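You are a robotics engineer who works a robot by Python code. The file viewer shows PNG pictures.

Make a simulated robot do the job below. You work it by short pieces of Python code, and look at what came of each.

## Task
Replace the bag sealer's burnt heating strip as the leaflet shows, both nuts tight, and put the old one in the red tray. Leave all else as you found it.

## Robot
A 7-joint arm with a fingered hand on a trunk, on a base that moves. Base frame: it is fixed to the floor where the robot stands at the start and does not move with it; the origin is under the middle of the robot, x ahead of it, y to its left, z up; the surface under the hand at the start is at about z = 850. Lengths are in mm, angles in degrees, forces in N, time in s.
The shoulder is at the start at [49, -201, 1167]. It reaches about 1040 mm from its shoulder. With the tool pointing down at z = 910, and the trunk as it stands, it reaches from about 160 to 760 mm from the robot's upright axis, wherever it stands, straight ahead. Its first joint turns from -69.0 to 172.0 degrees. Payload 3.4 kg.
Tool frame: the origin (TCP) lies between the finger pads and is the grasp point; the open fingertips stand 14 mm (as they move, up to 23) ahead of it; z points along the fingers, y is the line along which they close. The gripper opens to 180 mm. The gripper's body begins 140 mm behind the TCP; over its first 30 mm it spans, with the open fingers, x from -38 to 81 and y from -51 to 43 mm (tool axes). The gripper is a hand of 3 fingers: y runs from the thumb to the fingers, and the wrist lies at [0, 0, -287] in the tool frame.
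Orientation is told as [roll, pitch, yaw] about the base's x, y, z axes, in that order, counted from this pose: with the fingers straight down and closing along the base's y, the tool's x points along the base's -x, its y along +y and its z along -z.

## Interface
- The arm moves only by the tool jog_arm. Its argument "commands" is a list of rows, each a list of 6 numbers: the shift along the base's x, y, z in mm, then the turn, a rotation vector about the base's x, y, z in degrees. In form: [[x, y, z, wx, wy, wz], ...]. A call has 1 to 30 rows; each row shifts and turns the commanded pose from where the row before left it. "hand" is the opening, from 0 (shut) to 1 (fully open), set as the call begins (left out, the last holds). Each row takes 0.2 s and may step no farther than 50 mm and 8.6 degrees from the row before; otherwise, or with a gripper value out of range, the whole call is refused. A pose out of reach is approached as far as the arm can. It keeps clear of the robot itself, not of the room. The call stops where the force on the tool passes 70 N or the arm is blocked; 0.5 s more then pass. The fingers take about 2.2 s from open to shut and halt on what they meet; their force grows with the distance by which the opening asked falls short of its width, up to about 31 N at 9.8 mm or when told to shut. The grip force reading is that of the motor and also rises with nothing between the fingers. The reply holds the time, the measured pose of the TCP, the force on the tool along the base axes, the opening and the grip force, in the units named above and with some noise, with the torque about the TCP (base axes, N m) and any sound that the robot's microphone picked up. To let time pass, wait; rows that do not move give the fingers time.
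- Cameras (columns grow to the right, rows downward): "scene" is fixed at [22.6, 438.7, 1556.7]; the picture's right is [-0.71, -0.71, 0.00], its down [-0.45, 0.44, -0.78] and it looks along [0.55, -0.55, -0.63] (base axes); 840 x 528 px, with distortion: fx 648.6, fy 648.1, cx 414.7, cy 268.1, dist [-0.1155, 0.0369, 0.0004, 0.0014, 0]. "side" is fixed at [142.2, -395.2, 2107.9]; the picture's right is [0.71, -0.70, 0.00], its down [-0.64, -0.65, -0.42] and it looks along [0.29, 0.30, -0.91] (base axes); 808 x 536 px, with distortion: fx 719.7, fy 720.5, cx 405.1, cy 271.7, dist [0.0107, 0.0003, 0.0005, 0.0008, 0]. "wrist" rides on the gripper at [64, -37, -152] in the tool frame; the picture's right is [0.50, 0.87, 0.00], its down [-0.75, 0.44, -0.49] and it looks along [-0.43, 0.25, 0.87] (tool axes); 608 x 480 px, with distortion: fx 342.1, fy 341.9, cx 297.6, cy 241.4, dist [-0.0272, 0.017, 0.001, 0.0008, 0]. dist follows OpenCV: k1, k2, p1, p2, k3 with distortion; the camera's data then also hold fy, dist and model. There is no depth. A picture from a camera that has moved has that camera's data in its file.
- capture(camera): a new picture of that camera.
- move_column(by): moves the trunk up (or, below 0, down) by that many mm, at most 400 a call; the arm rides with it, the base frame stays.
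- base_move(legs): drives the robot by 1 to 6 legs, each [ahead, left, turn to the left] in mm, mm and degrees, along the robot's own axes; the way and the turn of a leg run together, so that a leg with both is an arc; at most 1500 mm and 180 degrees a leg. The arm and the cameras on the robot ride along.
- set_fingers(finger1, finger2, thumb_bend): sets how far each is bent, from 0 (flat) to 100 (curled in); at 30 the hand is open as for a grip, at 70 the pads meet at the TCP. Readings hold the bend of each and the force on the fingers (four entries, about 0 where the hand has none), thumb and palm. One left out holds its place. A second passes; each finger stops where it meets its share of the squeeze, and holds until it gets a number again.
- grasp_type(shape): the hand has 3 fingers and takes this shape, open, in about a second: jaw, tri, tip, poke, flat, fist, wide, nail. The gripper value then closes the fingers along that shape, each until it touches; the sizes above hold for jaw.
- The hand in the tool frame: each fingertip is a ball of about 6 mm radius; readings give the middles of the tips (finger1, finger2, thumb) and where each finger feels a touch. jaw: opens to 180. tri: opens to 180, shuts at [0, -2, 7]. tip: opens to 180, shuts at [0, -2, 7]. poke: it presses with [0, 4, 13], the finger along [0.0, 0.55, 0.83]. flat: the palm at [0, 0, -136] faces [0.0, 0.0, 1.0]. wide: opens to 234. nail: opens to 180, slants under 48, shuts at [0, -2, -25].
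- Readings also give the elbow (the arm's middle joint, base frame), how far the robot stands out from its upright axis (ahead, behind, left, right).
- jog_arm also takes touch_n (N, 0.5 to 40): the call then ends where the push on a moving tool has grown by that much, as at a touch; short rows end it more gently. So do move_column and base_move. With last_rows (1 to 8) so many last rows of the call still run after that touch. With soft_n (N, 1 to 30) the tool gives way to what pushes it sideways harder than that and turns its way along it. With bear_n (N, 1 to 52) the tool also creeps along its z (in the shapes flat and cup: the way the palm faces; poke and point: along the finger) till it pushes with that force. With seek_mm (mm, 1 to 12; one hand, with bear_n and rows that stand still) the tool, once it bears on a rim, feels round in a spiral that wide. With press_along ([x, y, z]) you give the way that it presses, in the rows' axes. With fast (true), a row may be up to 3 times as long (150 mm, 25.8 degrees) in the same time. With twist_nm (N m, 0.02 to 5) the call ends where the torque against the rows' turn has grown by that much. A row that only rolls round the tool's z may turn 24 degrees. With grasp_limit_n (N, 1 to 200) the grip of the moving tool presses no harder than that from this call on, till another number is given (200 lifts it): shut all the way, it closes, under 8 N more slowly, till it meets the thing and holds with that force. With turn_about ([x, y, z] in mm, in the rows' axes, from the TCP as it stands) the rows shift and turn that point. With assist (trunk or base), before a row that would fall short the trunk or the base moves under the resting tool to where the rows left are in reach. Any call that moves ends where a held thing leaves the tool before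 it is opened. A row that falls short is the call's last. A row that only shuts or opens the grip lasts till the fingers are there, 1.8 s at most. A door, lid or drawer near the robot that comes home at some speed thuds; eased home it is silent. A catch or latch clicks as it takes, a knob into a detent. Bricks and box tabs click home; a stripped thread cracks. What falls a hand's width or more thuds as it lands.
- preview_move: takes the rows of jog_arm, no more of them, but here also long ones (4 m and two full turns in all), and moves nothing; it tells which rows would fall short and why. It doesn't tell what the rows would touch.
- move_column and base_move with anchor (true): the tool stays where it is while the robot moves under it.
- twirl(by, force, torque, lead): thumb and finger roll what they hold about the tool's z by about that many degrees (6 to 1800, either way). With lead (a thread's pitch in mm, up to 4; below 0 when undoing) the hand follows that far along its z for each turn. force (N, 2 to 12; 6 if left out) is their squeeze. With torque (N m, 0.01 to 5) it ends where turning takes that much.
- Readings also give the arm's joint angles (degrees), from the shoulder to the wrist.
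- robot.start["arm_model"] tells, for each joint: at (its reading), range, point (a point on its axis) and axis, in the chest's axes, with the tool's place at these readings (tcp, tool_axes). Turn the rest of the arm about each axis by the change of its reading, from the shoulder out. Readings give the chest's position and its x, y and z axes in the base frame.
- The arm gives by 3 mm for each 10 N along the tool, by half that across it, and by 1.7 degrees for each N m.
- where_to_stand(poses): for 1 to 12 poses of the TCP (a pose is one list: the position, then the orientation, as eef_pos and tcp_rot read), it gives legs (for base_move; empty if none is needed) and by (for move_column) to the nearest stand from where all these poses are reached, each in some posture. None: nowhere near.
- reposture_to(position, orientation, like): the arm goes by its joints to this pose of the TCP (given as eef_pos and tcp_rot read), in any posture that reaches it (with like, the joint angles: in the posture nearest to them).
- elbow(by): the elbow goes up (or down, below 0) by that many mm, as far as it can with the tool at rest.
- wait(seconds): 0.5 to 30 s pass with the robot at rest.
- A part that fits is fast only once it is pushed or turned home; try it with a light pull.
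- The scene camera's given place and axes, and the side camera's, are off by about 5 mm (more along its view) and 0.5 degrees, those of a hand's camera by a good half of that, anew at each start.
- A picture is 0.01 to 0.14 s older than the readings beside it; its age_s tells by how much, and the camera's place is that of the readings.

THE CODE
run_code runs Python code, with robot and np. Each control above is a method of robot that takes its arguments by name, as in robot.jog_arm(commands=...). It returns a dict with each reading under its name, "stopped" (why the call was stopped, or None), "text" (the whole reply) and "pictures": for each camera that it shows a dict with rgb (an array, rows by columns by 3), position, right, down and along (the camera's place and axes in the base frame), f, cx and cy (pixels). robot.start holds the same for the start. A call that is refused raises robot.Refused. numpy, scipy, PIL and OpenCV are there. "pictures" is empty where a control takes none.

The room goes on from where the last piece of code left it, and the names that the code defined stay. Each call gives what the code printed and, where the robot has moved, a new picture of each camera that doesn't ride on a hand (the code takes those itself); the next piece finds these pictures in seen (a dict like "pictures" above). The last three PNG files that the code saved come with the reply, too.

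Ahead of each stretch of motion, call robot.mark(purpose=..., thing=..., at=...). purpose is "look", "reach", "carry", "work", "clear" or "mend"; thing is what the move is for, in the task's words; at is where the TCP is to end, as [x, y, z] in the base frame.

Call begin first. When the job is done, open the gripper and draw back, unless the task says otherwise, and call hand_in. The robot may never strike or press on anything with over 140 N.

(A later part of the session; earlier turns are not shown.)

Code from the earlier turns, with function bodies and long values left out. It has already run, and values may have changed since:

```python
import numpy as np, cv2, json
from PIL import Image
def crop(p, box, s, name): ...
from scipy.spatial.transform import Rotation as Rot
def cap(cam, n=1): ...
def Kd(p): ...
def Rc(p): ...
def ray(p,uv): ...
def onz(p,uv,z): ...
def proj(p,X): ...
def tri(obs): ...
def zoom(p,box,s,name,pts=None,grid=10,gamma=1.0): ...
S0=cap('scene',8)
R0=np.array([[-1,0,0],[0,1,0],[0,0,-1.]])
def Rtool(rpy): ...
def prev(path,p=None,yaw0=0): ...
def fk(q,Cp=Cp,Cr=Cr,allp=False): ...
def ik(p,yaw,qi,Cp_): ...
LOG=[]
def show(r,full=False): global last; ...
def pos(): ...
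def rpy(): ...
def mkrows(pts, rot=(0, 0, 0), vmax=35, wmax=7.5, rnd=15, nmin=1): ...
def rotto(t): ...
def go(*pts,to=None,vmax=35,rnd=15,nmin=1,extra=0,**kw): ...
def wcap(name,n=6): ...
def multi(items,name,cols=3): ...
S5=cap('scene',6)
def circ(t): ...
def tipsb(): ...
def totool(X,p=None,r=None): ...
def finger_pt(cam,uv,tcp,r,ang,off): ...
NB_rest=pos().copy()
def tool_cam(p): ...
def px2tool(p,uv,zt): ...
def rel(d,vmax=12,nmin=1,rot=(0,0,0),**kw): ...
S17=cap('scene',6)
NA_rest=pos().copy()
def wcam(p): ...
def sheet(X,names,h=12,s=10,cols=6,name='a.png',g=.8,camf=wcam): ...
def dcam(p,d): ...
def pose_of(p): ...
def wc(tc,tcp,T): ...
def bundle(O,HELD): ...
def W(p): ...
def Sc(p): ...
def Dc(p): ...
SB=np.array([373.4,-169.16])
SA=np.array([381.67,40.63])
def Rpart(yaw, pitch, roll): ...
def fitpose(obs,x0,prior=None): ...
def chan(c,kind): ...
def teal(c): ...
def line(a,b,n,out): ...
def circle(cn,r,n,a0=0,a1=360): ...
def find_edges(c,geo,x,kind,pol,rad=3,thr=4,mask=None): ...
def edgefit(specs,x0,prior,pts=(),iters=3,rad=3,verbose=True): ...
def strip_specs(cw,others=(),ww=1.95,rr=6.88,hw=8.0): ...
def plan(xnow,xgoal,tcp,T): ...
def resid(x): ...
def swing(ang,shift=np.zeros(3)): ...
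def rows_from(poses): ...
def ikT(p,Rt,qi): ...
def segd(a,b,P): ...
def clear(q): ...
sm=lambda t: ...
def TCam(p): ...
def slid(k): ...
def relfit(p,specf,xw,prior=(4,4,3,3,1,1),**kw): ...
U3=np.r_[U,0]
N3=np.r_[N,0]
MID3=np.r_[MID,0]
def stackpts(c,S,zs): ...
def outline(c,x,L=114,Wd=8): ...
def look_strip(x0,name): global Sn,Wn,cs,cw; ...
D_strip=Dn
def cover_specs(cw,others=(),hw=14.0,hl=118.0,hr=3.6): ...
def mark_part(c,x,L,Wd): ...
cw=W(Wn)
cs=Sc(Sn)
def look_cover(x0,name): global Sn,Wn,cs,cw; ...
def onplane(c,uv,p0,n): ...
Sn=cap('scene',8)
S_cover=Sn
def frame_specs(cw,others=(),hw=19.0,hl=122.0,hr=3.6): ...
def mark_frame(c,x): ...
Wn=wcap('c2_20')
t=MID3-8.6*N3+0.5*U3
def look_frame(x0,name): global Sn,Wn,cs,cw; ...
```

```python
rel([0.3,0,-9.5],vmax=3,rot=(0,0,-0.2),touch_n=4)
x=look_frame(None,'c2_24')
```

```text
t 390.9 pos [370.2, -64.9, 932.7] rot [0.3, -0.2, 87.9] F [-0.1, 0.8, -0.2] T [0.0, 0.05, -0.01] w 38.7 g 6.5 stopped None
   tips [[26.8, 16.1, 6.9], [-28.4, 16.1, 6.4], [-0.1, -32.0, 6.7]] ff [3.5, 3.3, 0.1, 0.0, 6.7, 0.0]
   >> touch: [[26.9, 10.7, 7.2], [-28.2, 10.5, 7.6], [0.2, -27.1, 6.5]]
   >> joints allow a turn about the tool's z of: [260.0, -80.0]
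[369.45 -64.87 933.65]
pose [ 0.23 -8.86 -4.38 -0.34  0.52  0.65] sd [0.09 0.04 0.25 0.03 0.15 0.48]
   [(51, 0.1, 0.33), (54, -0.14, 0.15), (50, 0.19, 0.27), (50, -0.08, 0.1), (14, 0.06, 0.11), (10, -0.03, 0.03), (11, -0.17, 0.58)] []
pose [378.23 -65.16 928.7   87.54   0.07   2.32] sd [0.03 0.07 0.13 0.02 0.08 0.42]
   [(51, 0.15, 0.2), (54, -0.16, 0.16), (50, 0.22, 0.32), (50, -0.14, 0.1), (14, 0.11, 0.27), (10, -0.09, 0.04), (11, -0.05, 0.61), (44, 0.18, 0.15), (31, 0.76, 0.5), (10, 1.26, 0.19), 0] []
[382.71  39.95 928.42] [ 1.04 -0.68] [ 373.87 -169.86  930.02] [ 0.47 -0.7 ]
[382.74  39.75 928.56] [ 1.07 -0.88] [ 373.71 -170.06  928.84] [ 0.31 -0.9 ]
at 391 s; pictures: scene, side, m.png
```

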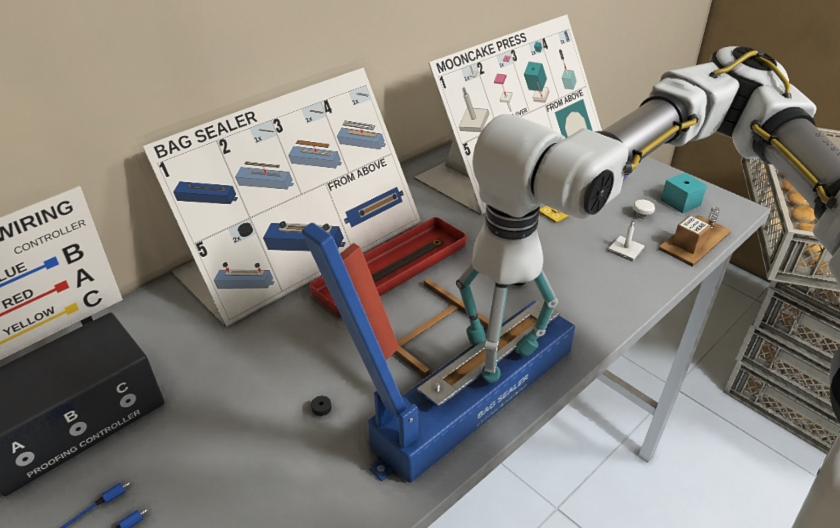

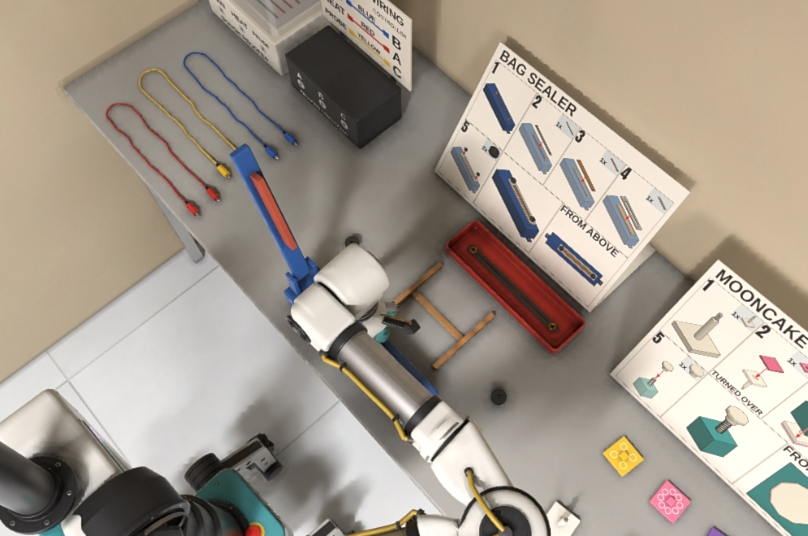

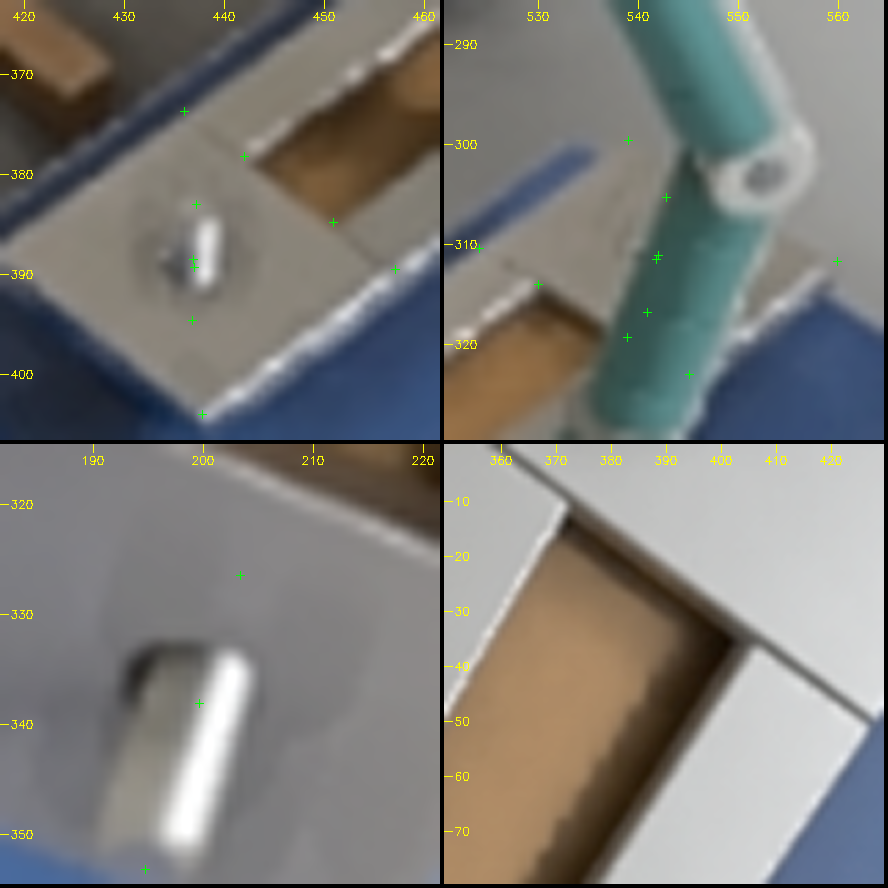

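```python
for i,l in enumerate(LOG):
    t=l['text']
    if l['time_s']<275:
        extra=[s for s in t.split('\n') if s and not s.startswith(('time_s','eef_pos','tcp_rot','force:','ft_torque','width','gripper_force','shape','bend','finger forces','fingertips','joint angles','elbow','trunk travel','robot x','stands out','chest','touch','mean force','joints allow'))]
        print(i,l['time_s'],l['eef_pos'],l['tcp_rot'],'F',l['force'],'T',l['ft_torque'],'w',l['width'],'g',l['gripper_force'],l['stopped'],extra, l.get('joint angles'))
```

```text
0 0.9 [566.0, 66.7, 1037.7] [0.1, 0.0, 0.0] F [0.3, -0.1, 0.3] T [-0.02, 0.0, -0.04] w 180.2 g 0.2 None [] [94.8, 10.3, -64.6, 94.7, 91.3, -115.3, -5.5]
1 5.0 [573.3, -99.4, 1021.0] [0.2, -0.2, 88.2] F [-0.4, 0.0, -0.3] T [0.02, 0.01, -0.01] w 50.0 g 0.0 None [] [106.5, 35.3, -81.2, 106.3, 102.9, -101.9, -105.2]
2 6.3 [481.9, -99.5, 1022.9] [0.2, -0.2, 88.2] F [-0.6, 0.3, -0.1] T [0.04, -0.05, 0.01] w 49.9 g 0.1 None [] [106.5, 35.3, -81.1, 106.3, 102.9, -101.9, -105.2]
3 8.1 [375.6, -171.4, 971.0] [-0.2, 0.1, 88.1] F [0.8, 0.2, -0.8] T [-0.01, 0.01, 0.01] w 44.3 g 0.0 None [] [103.4, 53.4, -80.9, 131.4, 103.2, -98.5, -98.9]
4 9.6 [374.7, -168.6, 945.2] [-0.3, 0.2, 88.1] F [0.0, -0.3, -0.3] T [0.01, -0.03, 0.01] w 44.3 g 0.0 None [] [100.5, 53.7, -82.4, 132.7, 99.4, -96.7, -98.5]
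5 11.1 [375.1, -168.6, 945.1] [-0.3, 0.2, 88.1] F [1.0, 0.6, 0.1] T [-0.02, -0.02, -0.03] w 20.6 g 5.7 None [] [100.5, 53.7, -82.4, 132.7, 99.3, -96.7, -98.5]
6 11.6 [374.7, -168.5, 945.0] [-0.3, 0.2, 88.1] F [3.7, -0.8, -0.1] T [-0.03, -0.03, 0.01] w 20.6 g 5.9 None [] [100.5, 53.7, -82.4, 132.8, 99.3, -96.7, -98.4]
7 43.0 [372.4, -168.5, 944.7] [0.1, -0.3, 88.3] F [0.4, -0.5, 0.2] T [-0.06, 0.01, -0.01] w 31.2 g 0.2 None ['fingers rolled: -360.0', 'strokes: 3'] [86.5, 51.7, -66.4, 132.9, 96.8, -105.8, -97.4]
8 116.0 [372.0, -168.2, 947.5] [-0.4, -1.0, 138.4] F [0.0, 0.6, 0.2] T [-0.02, -0.01, 0.01] w 32.3 g 0.0 None ['fingers rolled: -950.0', 'strokes: 6'] [79.7, 49.3, -55.8, 132.7, 97.3, -112.4, -146.6]
9 117.7 [371.9, -168.5, 947.4] [-0.3, -1.0, 138.4] F [-0.6, -0.5, 0.7] T [-0.01, 0.01, -0.02] w 32.3 g 0.1 None [] [108.7, 54.4, -89.7, 132.5, 103.2, -92.3, -149.9]
10 134.9 [374.6, -167.9, 951.7] [-0.4, -1.2, 138.4] F [0.4, 0.1, -0.3] T [-0.04, 0.01, -0.02] w 24.4 g 4.5 it has come off its thread and is still held ['fingers rolled: -180.0', 'strokes: 2', 'stopped: it has come off its thread and is still held'] [97.6, 53.8, -76.3, 132.2, 101.4, -99.7, -148.8]
11 136.1 [373.0, -169.6, 973.5] [-0.4, -1.1, 138.4] F [0.9, 0.7, -0.5] T [-0.02, 0.02, 0.02] w 25.7 g 5.0 None [] [99.4, 53.4, -74.6, 131.2, 104.2, -101.4, -148.7]
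12 138.4 [490.2, -274.2, 880.9] [-0.1, 0.1, 88.3] F [0.5, -0.4, -0.3] T [-0.01, 0.03, 0.01] w 25.0 g 4.8 None [] [90.2, 55.7, -82.2, 110.7, 87.9, -94.3, -123.6]
13 140.9 [490.5, -273.6, 864.5] [0.0, 0.0, 88.3] F [0.0, -1.0, 0.8] T [0.01, -0.01, -0.02] w 24.0 g 5.4 stopped in row 10: the force on the tool changed by as much as was asked; the commanded pose now lies on the row's line, as far along as the tool got ["stopped in row 10: the force on the tool changed by as much as was asked; the commanded pose now lies on the row's line, as far along as the tool got"] [88.6, 55.5, -82.6, 110.4, 86.5, -93.0, -123.8]
14 142.3 [489.6, -273.9, 864.9] [0.0, 0.0, 88.3] F [-0.1, 0.9, -0.1] T [0.01, 0.02, -0.01] w 40.2 g 0.0 None [] [88.6, 55.5, -82.6, 110.5, 86.5, -93.0, -123.7]
15 145.2 [380.4, 39.3, 970.2] [0.0, 0.2, 88.2] F [0.1, -0.4, 0.1] T [0.0, 0.01, -0.04] w 40.2 g 0.0 None [] [99.9, 21.9, -79.1, 118.5, 99.4, -99.3, -80.5]
16 146.8 [382.9, 40.7, 944.1] [0.0, 0.1, 88.3] F [-0.9, 0.0, -1.1] T [-0.01, -0.01, -0.03] w 40.2 g 0.0 None [] [98.3, 22.2, -81.7, 118.9, 96.6, -97.2, -81.0]
17 218.7 [380.9, 41.4, 947.2] [0.6, -0.7, 157.8] F [-0.1, 0.2, 0.3] T [0.0, -0.01, 0.03] w 35.8 g 0.1 None ['fingers rolled: -970.0', 'strokes: 6'] [89.5, 19.9, -72.2, 118.2, 93.2, -107.0, -149.8]
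18 261.6 [380.8, 40.4, 954.0] [1.1, -0.6, 157.4] F [-1.0, 0.4, -1.1] T [-0.01, 0.02, 0.02] w 23.5 g 6.1 it has come off its thread and is still held ['fingers rolled: -540.0', 'strokes: 4', 'stopped: it has come off its thread and is still held'] [94.7, 20.6, -75.6, 117.8, 96.6, -103.7, -149.4]
19 262.7 [381.3, 40.2, 973.6] [1.1, -0.5, 157.4] F [0.2, -0.2, -0.5] T [-0.01, -0.01, 0.0] w 23.9 g 6.8 None [] [99.4, 21.1, -77.2, 117.2, 100.4, -101.8, -149.7]
20 265.3 [513.9, 130.6, 873.5] [0.2, 0.1, 88.2] F [-0.4, 0.7, 0.7] T [0.02, 0.0, 0.02] w 23.5 g 4.7 None [] [92.9, 4.0, -87.2, 82.5, 87.0, -92.3, -99.9]
21 267.7 [514.6, 131.3, 863.7] [0.1, 0.1, 88.2] F [0.2, -0.6, 0.2] T [0.0, -0.01, -0.02] w 24.9 g 6.1 stopped in row 9: the force on the tool changed by as much as was asked; the commanded pose now lies on the row's line, as far along as the tool got ["stopped in row 9: the force on the tool changed by as much as was asked; the commanded pose now lies on the row's line, as far along as the tool got"] [92.0, 3.9, -87.6, 82.4, 86.2, -91.7, -100.0]
22 269.1 [516.0, 129.7, 864.6] [0.1, 0.1, 88.2] F [0.3, -0.3, 0.2] T [0.0, -0.01, -0.01] w 39.0 g 0.0 None [] [92.0, 4.0, -87.6, 82.6, 86.2, -91.8, -99.8]
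23 271.6 [368.5, -76.0, 958.6] [0.0, -0.1, 87.8] F [-0.8, -0.1, 0.4] T [0.0, -0.01, -0.01] w 67.3 g 0.1 None [] [97.0, 39.7, -77.2, 130.0, 99.6, -99.9, -86.5]
24 273.1 [367.0, -77.6, 932.2] [0.0, -0.1, 87.8] F [0.0, -0.1, -0.4] T [-0.01, 0.01, 0.01] w 67.3 g 0.0 None [] [94.3, 40.3, -79.0, 130.8, 95.9, -98.5, -86.9]
25 274.9 [366.6, -77.8, 931.9] [0.1, 0.0, 87.8] F [-0.6, 0.2, 0.0] T [0.02, 0.01, -0.03] w 45.1 g 12.3 None [] [94.3, 40.3, -79.0, 130.9, 95.9, -98.5, -86.9]
at 391 s; pictures: none, as the robot has not moved
```

```python
import linecache
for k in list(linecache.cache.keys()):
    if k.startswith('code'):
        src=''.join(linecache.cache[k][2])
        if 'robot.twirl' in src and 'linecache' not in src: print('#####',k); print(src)
for i in (7,8,10,17,18): print(LOG[i]['text']); print()
```

```text
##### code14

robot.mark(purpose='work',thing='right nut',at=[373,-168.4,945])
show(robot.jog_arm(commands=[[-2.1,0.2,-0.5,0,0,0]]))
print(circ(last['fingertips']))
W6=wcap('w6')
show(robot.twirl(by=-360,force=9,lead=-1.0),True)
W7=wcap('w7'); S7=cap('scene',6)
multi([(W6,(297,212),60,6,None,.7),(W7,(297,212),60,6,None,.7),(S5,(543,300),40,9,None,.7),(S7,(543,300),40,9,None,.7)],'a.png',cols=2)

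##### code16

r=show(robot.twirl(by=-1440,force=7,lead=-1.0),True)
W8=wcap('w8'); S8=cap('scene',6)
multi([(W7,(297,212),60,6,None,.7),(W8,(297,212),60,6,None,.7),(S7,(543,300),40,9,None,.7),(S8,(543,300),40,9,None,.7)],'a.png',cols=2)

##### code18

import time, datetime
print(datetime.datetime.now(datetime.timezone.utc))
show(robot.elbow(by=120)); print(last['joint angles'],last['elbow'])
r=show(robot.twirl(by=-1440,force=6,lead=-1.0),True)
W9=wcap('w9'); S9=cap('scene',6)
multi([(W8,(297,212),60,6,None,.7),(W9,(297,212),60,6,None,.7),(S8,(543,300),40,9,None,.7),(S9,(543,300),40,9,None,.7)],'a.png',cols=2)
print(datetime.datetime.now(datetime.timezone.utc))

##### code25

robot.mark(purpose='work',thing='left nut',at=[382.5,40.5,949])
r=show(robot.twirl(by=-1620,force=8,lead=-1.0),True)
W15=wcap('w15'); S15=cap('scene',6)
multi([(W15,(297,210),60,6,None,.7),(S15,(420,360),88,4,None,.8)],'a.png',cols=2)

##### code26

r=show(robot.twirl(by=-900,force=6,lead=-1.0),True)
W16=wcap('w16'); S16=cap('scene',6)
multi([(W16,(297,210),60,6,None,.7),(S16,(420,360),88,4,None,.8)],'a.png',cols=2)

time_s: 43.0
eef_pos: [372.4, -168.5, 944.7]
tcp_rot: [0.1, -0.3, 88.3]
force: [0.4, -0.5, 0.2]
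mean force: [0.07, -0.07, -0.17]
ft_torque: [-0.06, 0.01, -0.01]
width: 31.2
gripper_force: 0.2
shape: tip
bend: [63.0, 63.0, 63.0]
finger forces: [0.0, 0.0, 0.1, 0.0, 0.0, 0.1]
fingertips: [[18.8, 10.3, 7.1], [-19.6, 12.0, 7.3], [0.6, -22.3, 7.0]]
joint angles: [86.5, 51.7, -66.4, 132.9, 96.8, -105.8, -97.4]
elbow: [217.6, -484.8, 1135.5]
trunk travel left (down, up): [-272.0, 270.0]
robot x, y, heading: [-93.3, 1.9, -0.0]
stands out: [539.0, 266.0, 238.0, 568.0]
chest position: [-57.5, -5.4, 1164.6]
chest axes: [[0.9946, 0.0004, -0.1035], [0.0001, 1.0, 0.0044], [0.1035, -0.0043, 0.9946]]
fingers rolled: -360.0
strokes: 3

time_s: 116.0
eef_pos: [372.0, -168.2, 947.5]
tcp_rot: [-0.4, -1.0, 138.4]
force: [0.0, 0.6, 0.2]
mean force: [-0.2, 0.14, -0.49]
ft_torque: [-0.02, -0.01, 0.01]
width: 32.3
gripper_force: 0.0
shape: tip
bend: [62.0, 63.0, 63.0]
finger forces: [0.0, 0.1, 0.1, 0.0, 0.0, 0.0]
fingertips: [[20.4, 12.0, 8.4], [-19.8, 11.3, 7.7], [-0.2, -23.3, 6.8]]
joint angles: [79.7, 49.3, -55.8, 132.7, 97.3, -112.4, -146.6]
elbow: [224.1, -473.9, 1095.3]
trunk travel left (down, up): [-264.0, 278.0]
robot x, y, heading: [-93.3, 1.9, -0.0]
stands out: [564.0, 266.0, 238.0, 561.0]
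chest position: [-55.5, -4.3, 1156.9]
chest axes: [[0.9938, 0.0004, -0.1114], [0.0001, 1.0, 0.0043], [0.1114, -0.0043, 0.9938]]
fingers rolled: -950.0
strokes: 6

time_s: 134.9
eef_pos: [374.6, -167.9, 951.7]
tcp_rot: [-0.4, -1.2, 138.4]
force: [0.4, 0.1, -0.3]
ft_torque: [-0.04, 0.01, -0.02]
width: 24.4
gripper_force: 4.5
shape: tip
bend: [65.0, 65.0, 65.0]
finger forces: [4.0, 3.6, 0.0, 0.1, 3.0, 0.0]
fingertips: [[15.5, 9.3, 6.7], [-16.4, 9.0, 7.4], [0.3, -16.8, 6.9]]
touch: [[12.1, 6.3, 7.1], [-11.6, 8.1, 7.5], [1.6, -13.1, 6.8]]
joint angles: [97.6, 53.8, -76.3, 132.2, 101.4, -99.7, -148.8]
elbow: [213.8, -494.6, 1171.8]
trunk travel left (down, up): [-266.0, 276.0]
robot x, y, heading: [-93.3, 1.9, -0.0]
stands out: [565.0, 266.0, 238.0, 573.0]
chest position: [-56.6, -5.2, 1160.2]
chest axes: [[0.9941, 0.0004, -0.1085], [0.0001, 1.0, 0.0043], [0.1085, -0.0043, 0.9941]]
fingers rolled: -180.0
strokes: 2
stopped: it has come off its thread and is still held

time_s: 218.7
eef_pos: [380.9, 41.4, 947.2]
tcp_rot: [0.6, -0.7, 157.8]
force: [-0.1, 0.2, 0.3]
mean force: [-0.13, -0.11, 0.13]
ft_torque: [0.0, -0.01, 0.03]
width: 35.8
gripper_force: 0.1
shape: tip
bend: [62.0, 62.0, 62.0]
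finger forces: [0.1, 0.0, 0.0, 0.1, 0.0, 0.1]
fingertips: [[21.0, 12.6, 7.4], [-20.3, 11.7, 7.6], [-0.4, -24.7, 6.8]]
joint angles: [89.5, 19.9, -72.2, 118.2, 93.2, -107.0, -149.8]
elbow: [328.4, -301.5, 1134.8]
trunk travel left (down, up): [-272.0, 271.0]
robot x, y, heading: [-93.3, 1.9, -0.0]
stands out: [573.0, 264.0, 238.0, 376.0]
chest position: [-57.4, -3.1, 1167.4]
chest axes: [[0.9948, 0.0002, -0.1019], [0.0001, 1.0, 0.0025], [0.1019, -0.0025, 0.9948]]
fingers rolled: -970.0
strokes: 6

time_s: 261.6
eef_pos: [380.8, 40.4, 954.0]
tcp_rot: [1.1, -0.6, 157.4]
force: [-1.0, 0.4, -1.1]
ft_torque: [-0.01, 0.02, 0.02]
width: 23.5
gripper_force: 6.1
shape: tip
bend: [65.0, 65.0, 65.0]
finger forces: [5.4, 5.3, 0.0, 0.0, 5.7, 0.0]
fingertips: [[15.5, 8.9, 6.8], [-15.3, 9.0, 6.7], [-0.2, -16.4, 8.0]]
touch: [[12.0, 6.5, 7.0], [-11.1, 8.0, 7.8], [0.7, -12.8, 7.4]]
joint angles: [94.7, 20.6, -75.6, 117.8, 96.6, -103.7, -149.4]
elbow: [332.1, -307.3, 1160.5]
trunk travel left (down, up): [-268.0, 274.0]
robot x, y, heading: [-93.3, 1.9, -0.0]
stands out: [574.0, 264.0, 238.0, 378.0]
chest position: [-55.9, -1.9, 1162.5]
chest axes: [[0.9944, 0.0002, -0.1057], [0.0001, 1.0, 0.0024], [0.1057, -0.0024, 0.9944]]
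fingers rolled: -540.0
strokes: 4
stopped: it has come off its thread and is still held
at 391 s; pictures: none, as the robot has not moved
```

```python
print(tri([(Sc(S_cover),(517.7,275.8)),(Dc(D_strip),(498.3,396.2))]), onz(Dc(D_strip),(498.3,396.2),864), NB_rest, NA_rest)
rel([-0.3,0.3,-1.0],vmax=2)
robot.mark(purpose='reach',thing='right nut',at=[490.5,-274,864.5])
show(robot.set_fingers(finger1=57,finger2=57,thumb_bend=57))
p=pos()
show(robot.jog_arm(commands=[[0,0,5,0,0,0],[0,0,9,0,0,0],[1,-1,11,0,0,0]]))
go([400,-100,966],[488,-270,935],[490.3,-274,884],to=[0,0,88],vmax=35,rnd=30,extra=1,hand=0.22,grasp_limit_n=6)
Wn=wcap('c2_25'); Sn=cap('scene',8); Dn=cap('side',8); S_frame=Sn
Image.fromarray(Wn['rgb']).save('w.png')
multi([(S17,(490,350),80,5,None,.8),(Sn,(490,350),80,5,None,.8)],'s.png',cols=2)
```

```text
(array([ 489.6 , -274.36,  864.59]), [0.41, 0.41]) [ 489.36 -274.44  864.  ] [ 490.5 -273.6  864.5] [514.6 131.3 863.7]
t 391.7 pos [369.8, -63.7, 931.6] rot [0.2, -0.2, 87.9] F [0.2, 0.2, 1.0] T [-0.01, -0.01, -0.01] w 38.7 g 6.5 stopped None
   tips [[26.8, 16.1, 6.9], [-28.4, 16.1, 6.4], [-0.1, -32.0, 6.7]] ff [3.5, 3.2, 0.1, 0.1, 7.0, 0.1]
   >> touch: [[27.1, 11.3, 7.9], [-27.6, 11.2, 7.0], [0.1, -26.8, 6.5]]
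   >> joints allow a turn about the tool's z of: [260.0, -80.0]
t 392.6 pos [370.0, -63.5, 931.6] rot [0.3, -0.2, 87.9] F [-0.6, 0.1, -0.2] T [0.03, -0.03, -0.01] w 52.2 g 0.1 stopped None
   tips [[33.7, 19.9, 6.3], [-33.3, 18.6, 6.3], [0.2, -38.4, 6.8]] ff [0.2, 0.1, 0.0, 0.0, 0.0, 0.0]
   >> mean force: [-0.21, -0.21, 0.89]
t 393.7 pos [370.5, -65.4, 956.0] rot [0.3, -0.3, 87.9] F [-1.2, 0.3, -0.2] T [-0.01, 0.01, -0.03] w 51.8 g 0.1 stopped None
   tips [[32.9, 18.9, 7.3], [-33.3, 18.6, 6.3], [0.2, -38.4, 6.8]] ff [0.0, 0.1, 0.1, 0.0, 0.0, 0.1]
   >> joints allow a turn about the tool's z of: [300.0, -80.0]
t 396.1 pos [489.5, -272.7, 883.1] rot [0.0, 0.1, 88.0] F [0.0, 0.0, 1.0] T [-0.02, 0.02, 0.01] w 38.6 g 0.0 stopped None
   tips [[22.5, 12.7, 6.8], [-23.4, 13.9, 7.6], [0.3, -25.9, 8.4]] ff [0.1, 0.0, 0.0, 0.1, 0.0, 0.0]
   >> joints allow a turn about the tool's z of: [290.0, -40.0]
at 396 s; pictures: scene, side, w.png, s.png
```

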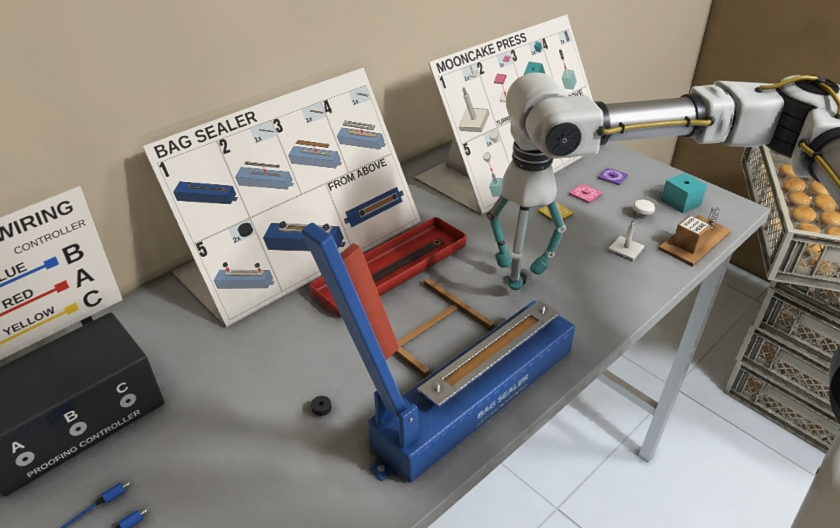

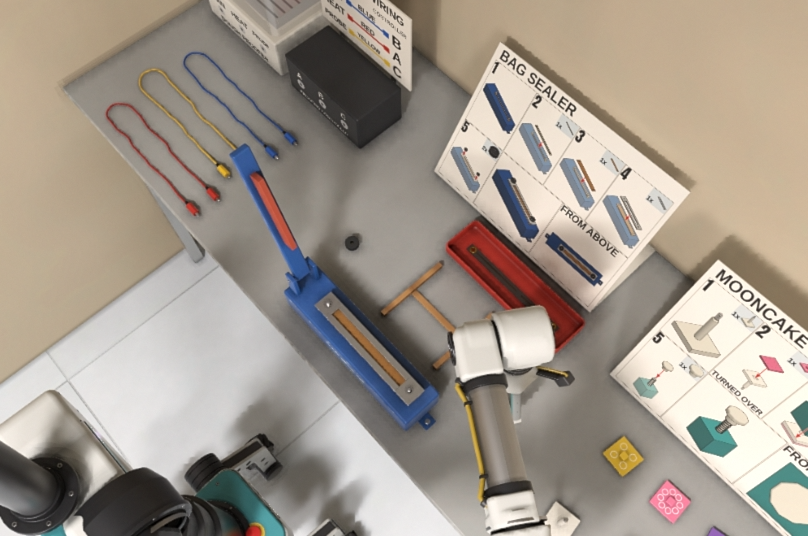

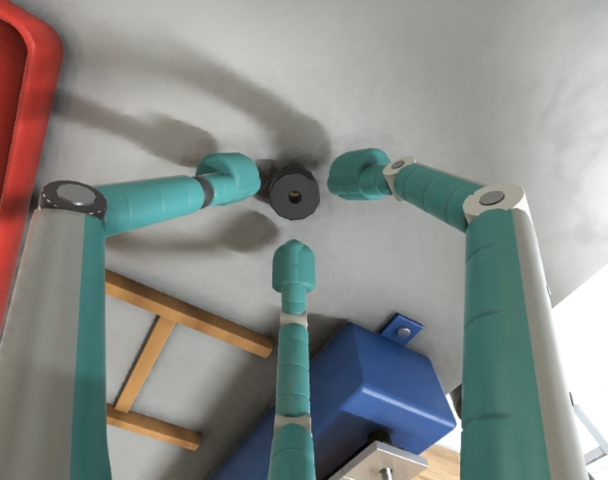

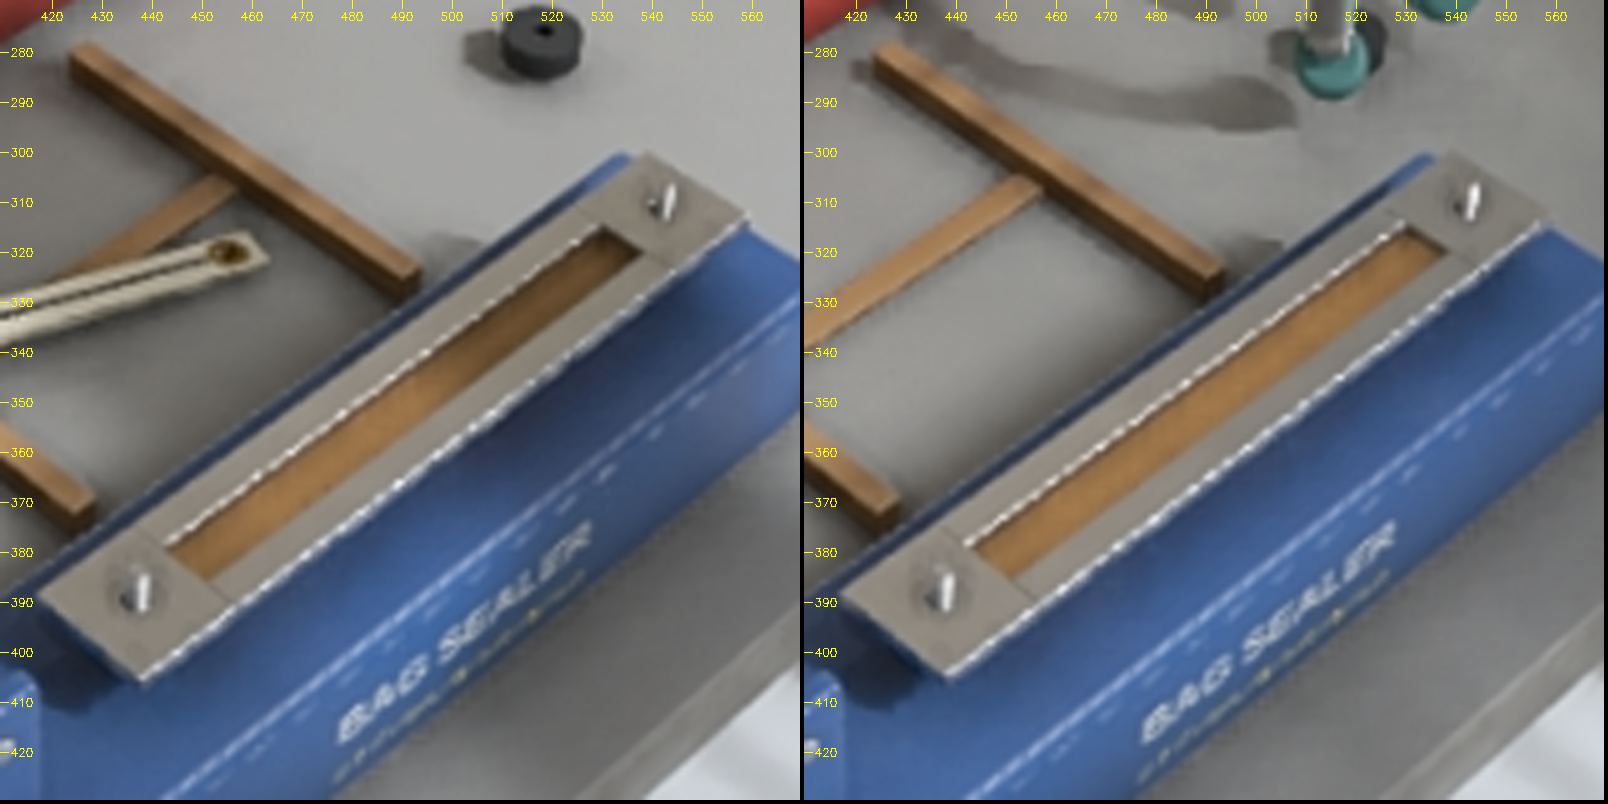

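```python
def nut_specs(c,r=13.35,hr=3.6):
    return [(c,circle((0,0,0),hr,24),'g',0,.4)]
def nutfit(P,uv0,z,r=13.3):
    # hole centre from the hand camera, nut top at height z under the TCP
    c=TCam(P); X=onz(c,uv0,z); return X
zoom(Wn,(262,160,328,228),12,'w.png',gamma=.55)
print(pose_of(Wn)[0])
for z in (-18,-19.5,-21): print(nutfit(Wn,(295.2,196.3),z))
print(nutfit(Wn,(295.1,213.7),-2.2))
```

```text
[ 489.21 -273.    884.76]
[ -2.13  -1.19 -18.  ]
[ -1.59  -0.89 -19.5 ]
[ -1.06  -0.59 -21.  ]
[ 0.26  0.19 -2.2 ]
at 396 s; pictures: w.png
```

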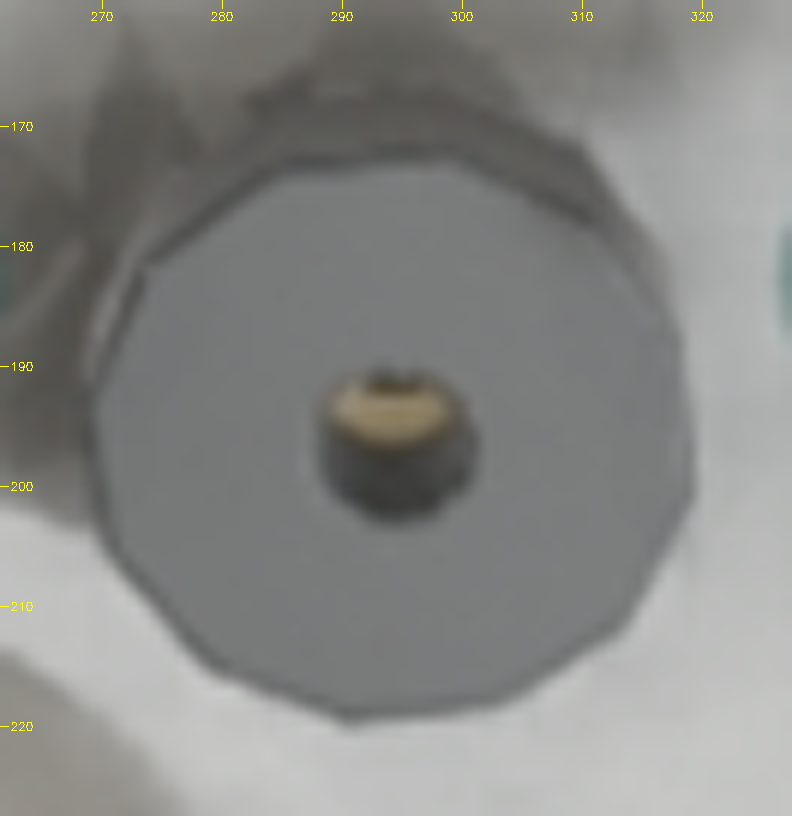

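```python
rel([0.9,-1.0,-18.0],vmax=6,touch_n=4)
show(robot.jog_arm(commands=[[0]*6],hand=0,grasp_limit_n=6))
show(robot.wait(seconds=0.5))
Wn=wcap('c2_26')
zoom(Wn,(255,172,335,252),10,'w.png',gamma=.55,pts=[(295.1,213.7)])
```

```text
t 397.5 pos [491.8, -275.2, 866.7] rot [0.0, 0.1, 88.0] F [0.6, -0.2, -0.2] T [0.02, 0.03, 0.02] w 38.6 g 0.1 stopped None
   tips [[22.5, 12.7, 6.8], [-23.4, 13.9, 7.6], [0.3, -25.9, 8.4]] ff [0.1, 0.0, 0.0, 0.0, 0.1, 0.0]
   >> joints allow a turn about the tool's z of: [290.0, -40.0]
t 398.7 pos [491.8, -275.1, 866.6] rot [0.0, 0.1, 88.0] F [0.6, 0.2, 0.0] T [0.02, -0.02, -0.01] w 22.4 g 5.8 stopped None
   tips [[17.1, 10.2, 7.6], [-14.5, 9.1, 6.6], [-0.1, -14.8, 6.6]] ff [6.1, 5.4, 0.0, 0.0, 5.9, 0.0]
   >> mean force: [0.18, 0.04, -0.06]
   >> touch: [[12.8, 7.2, 6.5], [-9.8, 7.0, 7.2], [0.8, -11.3, 6.7]]
   >> joints allow a turn about the tool's z of: [290.0, -40.0]
t 399.2 pos [491.7, -275.1, 866.6] rot [0.0, 0.1, 88.0] F [-0.3, -0.2, 0.1] T [-0.02, 0.02, -0.01] w 22.4 g 6.8 stopped None
   tips [[17.1, 10.2, 7.6], [-14.5, 9.1, 6.6], [-0.1, -14.8, 6.6]] ff [5.8, 5.0, 0.0, 0.0, 5.5, 0.0]
   >> mean force: [-0.21, 0.5, -0.04]
   >> touch: [[12.6, 7.3, 7.0], [-9.4, 7.9, 6.9], [1.0, -11.4, 7.3]]
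at 399 s; pictures: scene, side, w.png
```

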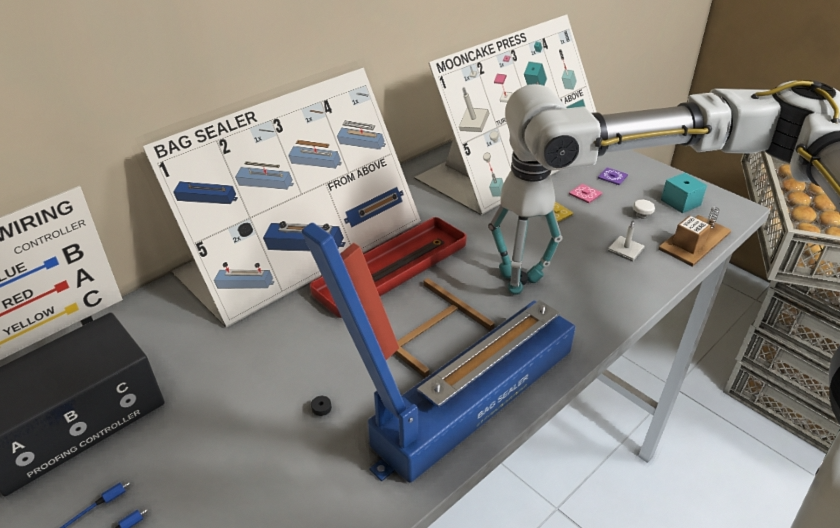

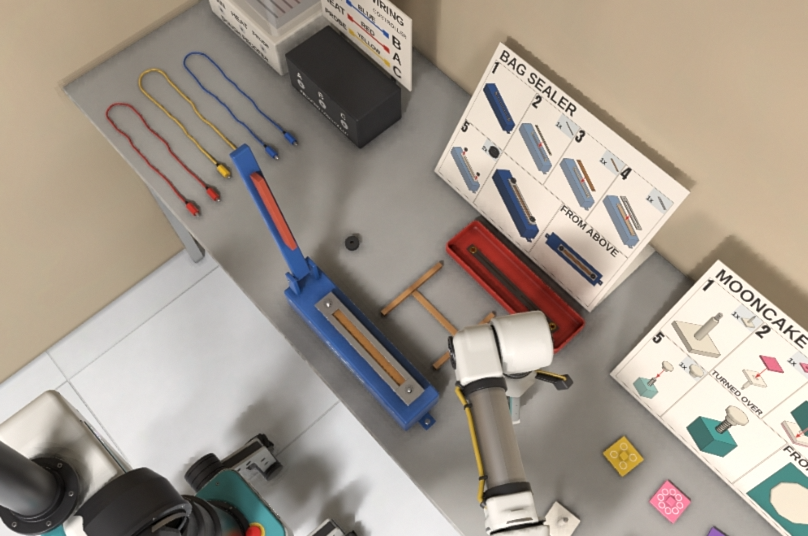

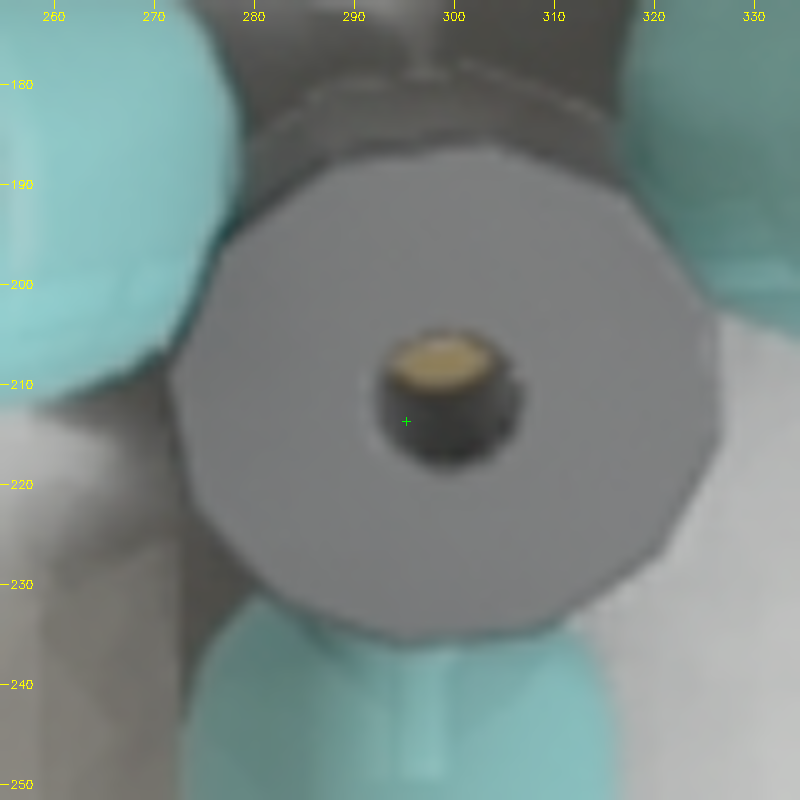

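```python
e=nutfit(Wn,(299.5,211.4),-2.4); print(e)
Tg=Rtool([0,0,135]); eb=Tg@R0.T@e; print(eb)
t=np.r_[SB-eb[:2],963]
robot.mark(purpose='carry',thing='right nut',at=[float(t[0]),float(t[1]),949.5])
go([488,-271,955],[t[0]+8,t[1]-7,974],t,to=[0,0,135],vmax=28,rnd=30,extra=2)
Wn=wcap('c2_27'); Sn=cap('scene',8)
cw=W(Wn); cs=Sc(Sn); print(pose_of(Wn)[0])
multi([(Wn,(297,205),45,9,stackpts(cw,SB,[927.7,940.7,pose_of(Wn)[0][2]-2.4]),.55),(Sn,(544,300),25,16,stackpts(cs,SB,[927.7,940.7,pose_of(Wn)[0][2]-2.4]),.7)],'m.png',cols=2)
Image.fromarray(Wn['rgb']).save('w.png')
```

```text
[-1.81  1.49 -2.4 ]
[ 0.23 -2.34 -2.4 ]
t 401.9 pos [371.6, -166.1, 963.2] rot [-0.4, -0.3, 134.9] F [-1.1, 0.1, -0.5] T [0.02, 0.01, -0.03] w 22.4 g 6.2 stopped None
   tips [[16.0, 10.2, 7.1], [-14.5, 9.1, 6.6], [-0.1, -14.8, 6.6]] ff [6.1, 5.7, 0.1, 0.1, 5.1, 0.0]
   >> mean force: [-0.01, 0.17, -0.54]
   >> touch: [[12.7, 8.8, 7.5], [-9.6, 8.4, 6.9], [1.4, -11.3, 6.7]]
   >> joints allow a turn about the tool's z of: [320.0, -20.0]
[ 372.09 -166.07  963.53]
at 402 s; pictures: scene, side, m.png, w.png
```

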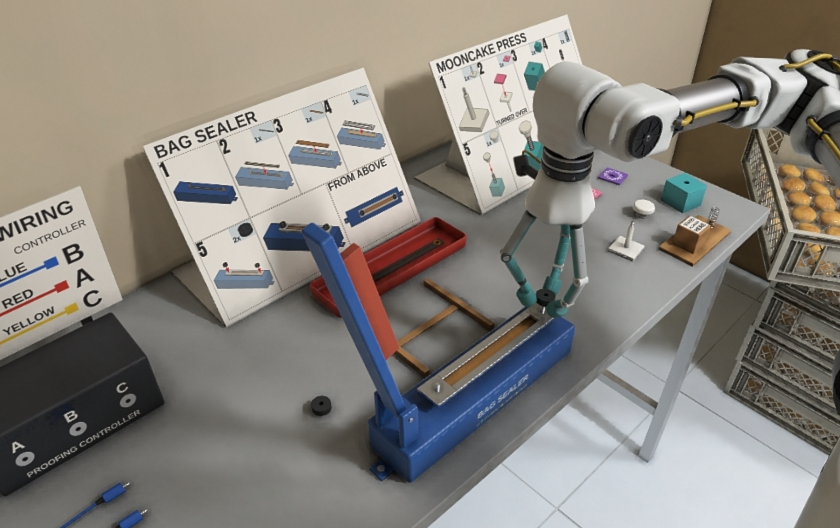

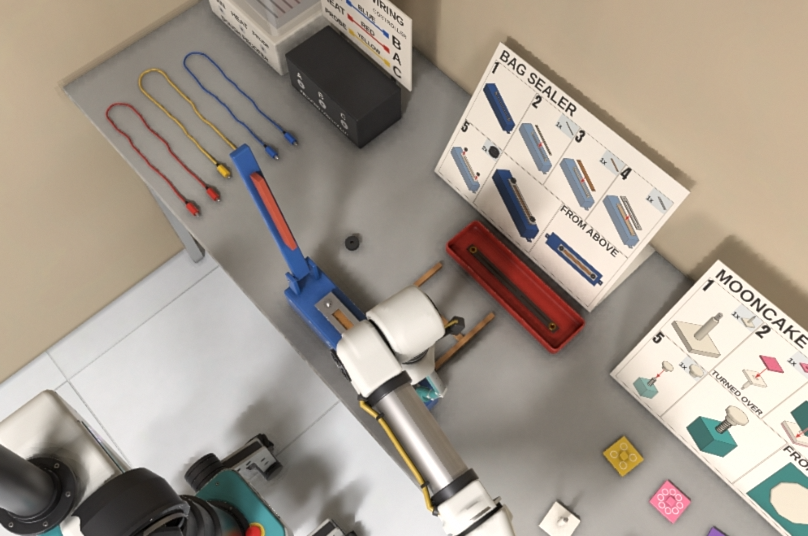

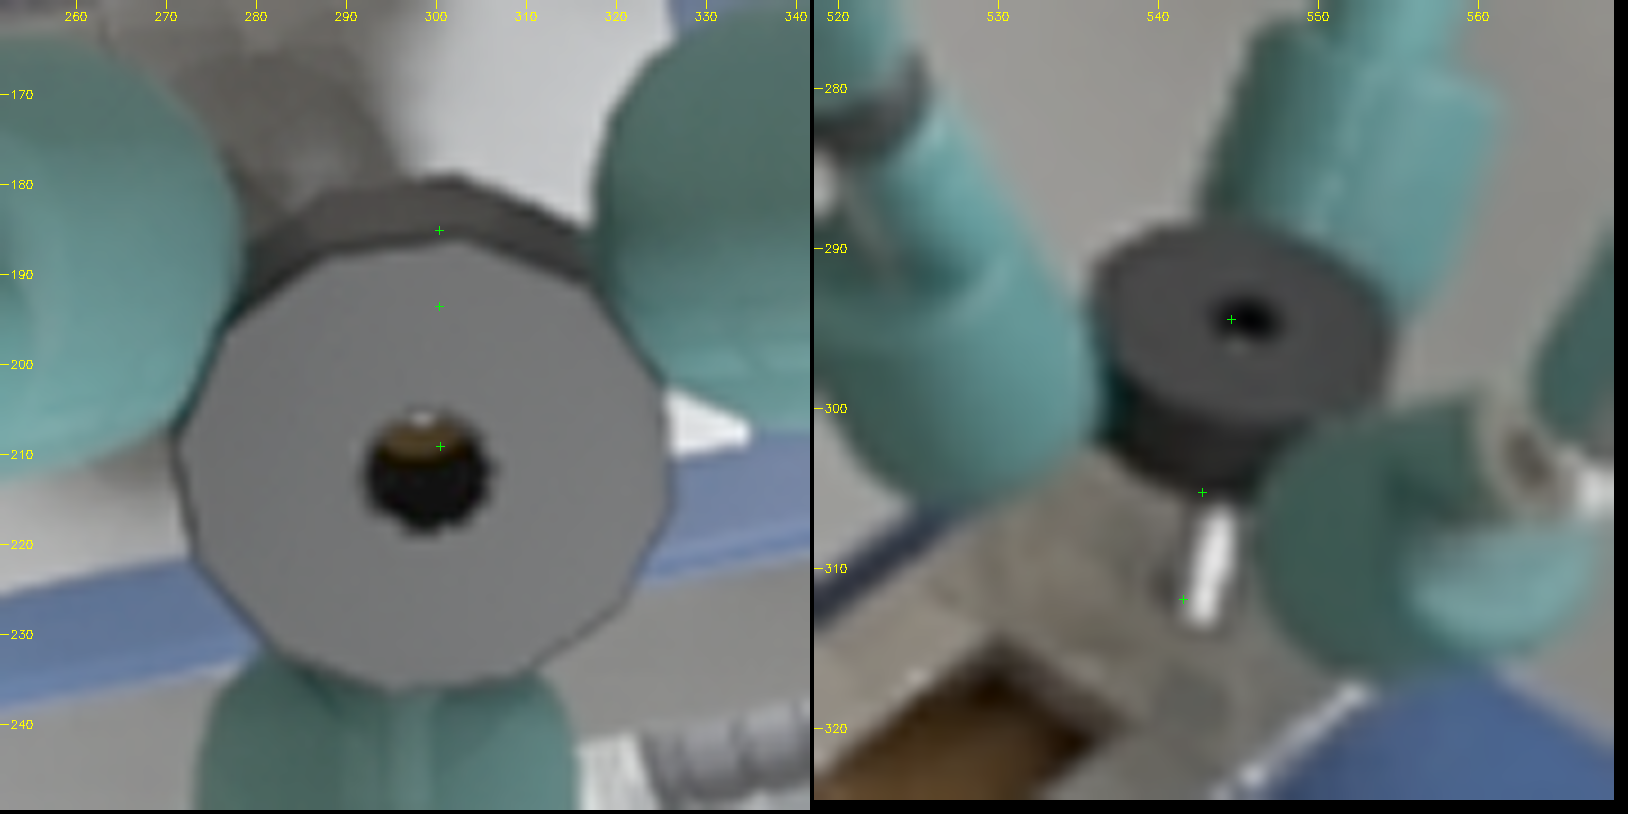

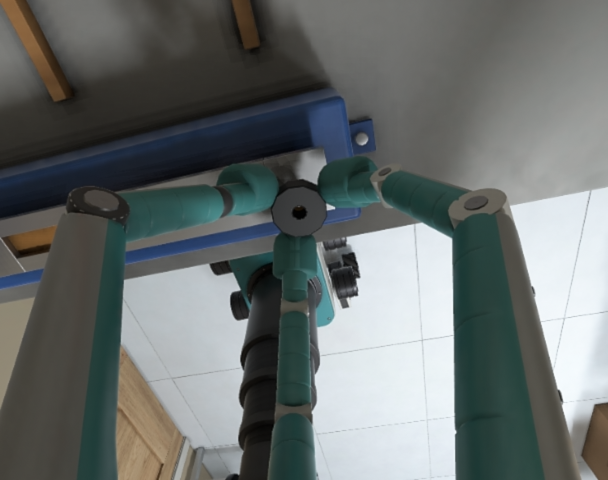

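```python
X,e=tri([(cw,(299,211.8)),(cs,(545.3,294.4))]); print(X,e,X[:2]-SB)
for z in (960,961,962): print(onz(cw,(299,211.8),z)[:2]-SB,onz(cs,(545.3,294.4),z)[:2]-SB)
multi([(S5,(543,302),18,14,stackpts(cs,SB,[927.7,943]),.7),(S17,(543,302),18,14,stackpts(cs,SB,[927.7,940.7]),.7),(S0,(543,302),18,14,stackpts(cs,SB,[927.7,943]),.7)],'m.png',cols=3)
```

```text
[ 372.36 -168.48  962.27] [0.39, 0.39] [-1.04  0.68]
[-1.72  1.2 ] [ 0.05 -1.99]
[-1.28  1.08] [-0.53 -0.97]
[-0.83  0.96] [-1.11  0.05]
at 402 s; pictures: m.png
```

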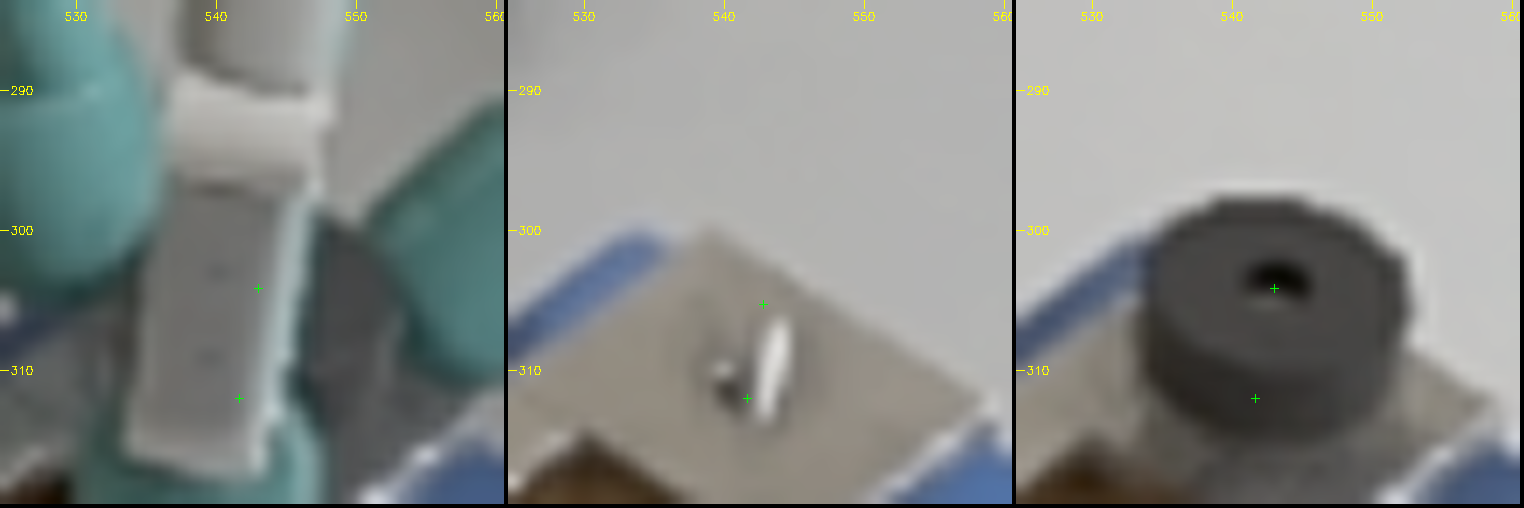

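```python
rows=[[0.6,-0.4,-1.5,0,0,0],[0.4,-0.3,-2.5,0,0,0]]+[[0,0,-1.5,0,0,0]]*9
show(robot.jog_arm(commands=rows,touch_n=3))
def look_nut(S,name,uc):
    global Wn,Sn,cw,cs
    Wn=wcap(name); Sn=cap('scene',8)
    cw=W(Wn); cs=Sc(Sn); tcp=pose_of(Wn)[0]; print(tcp)
    multi([(Wn,(297,208),45,8,stackpts(cw,S,[940.7,943,947])+[(295.1,213.7)],.55),(Sn,uc,25,14,stackpts(cs,S,[927.7,943,947]),.7)],'m.png',cols=2)
look_nut(SB,'c2_28',(544,303))
```

```text
t 404.8 pos [373.4, -166.7, 948.0] rot [-0.5, 0.1, 134.7] F [-0.3, 1.4, 2.1] T [0.03, 0.02, 0.0] w 21.8 g 6.1 stopped stopped in row 11: the force on the tool changed by as much as was asked; the commanded pose now lies on the row's line, as far along as the tool got
   tips [[15.9, 9.9, 6.2], [-14.5, 9.1, 6.6], [0.1, -16.4, 7.8]] ff [6.5, 6.2, 0.0, 0.0, 5.5, 0.1]
   >> touch: [[13.9, 7.8, 6.3], [-11.0, 8.1, 7.5], [0.9, -12.6, 6.5]]
   >> joints allow a turn about the tool's z of: [320.0, -20.0]
   >> stopped in row 11: the force on the tool changed by as much as was asked; the commanded pose now lies on the row's line, as far along as the tool got
[ 373.19 -167.04  948.79]
at 405 s; pictures: scene, side, m.png
```

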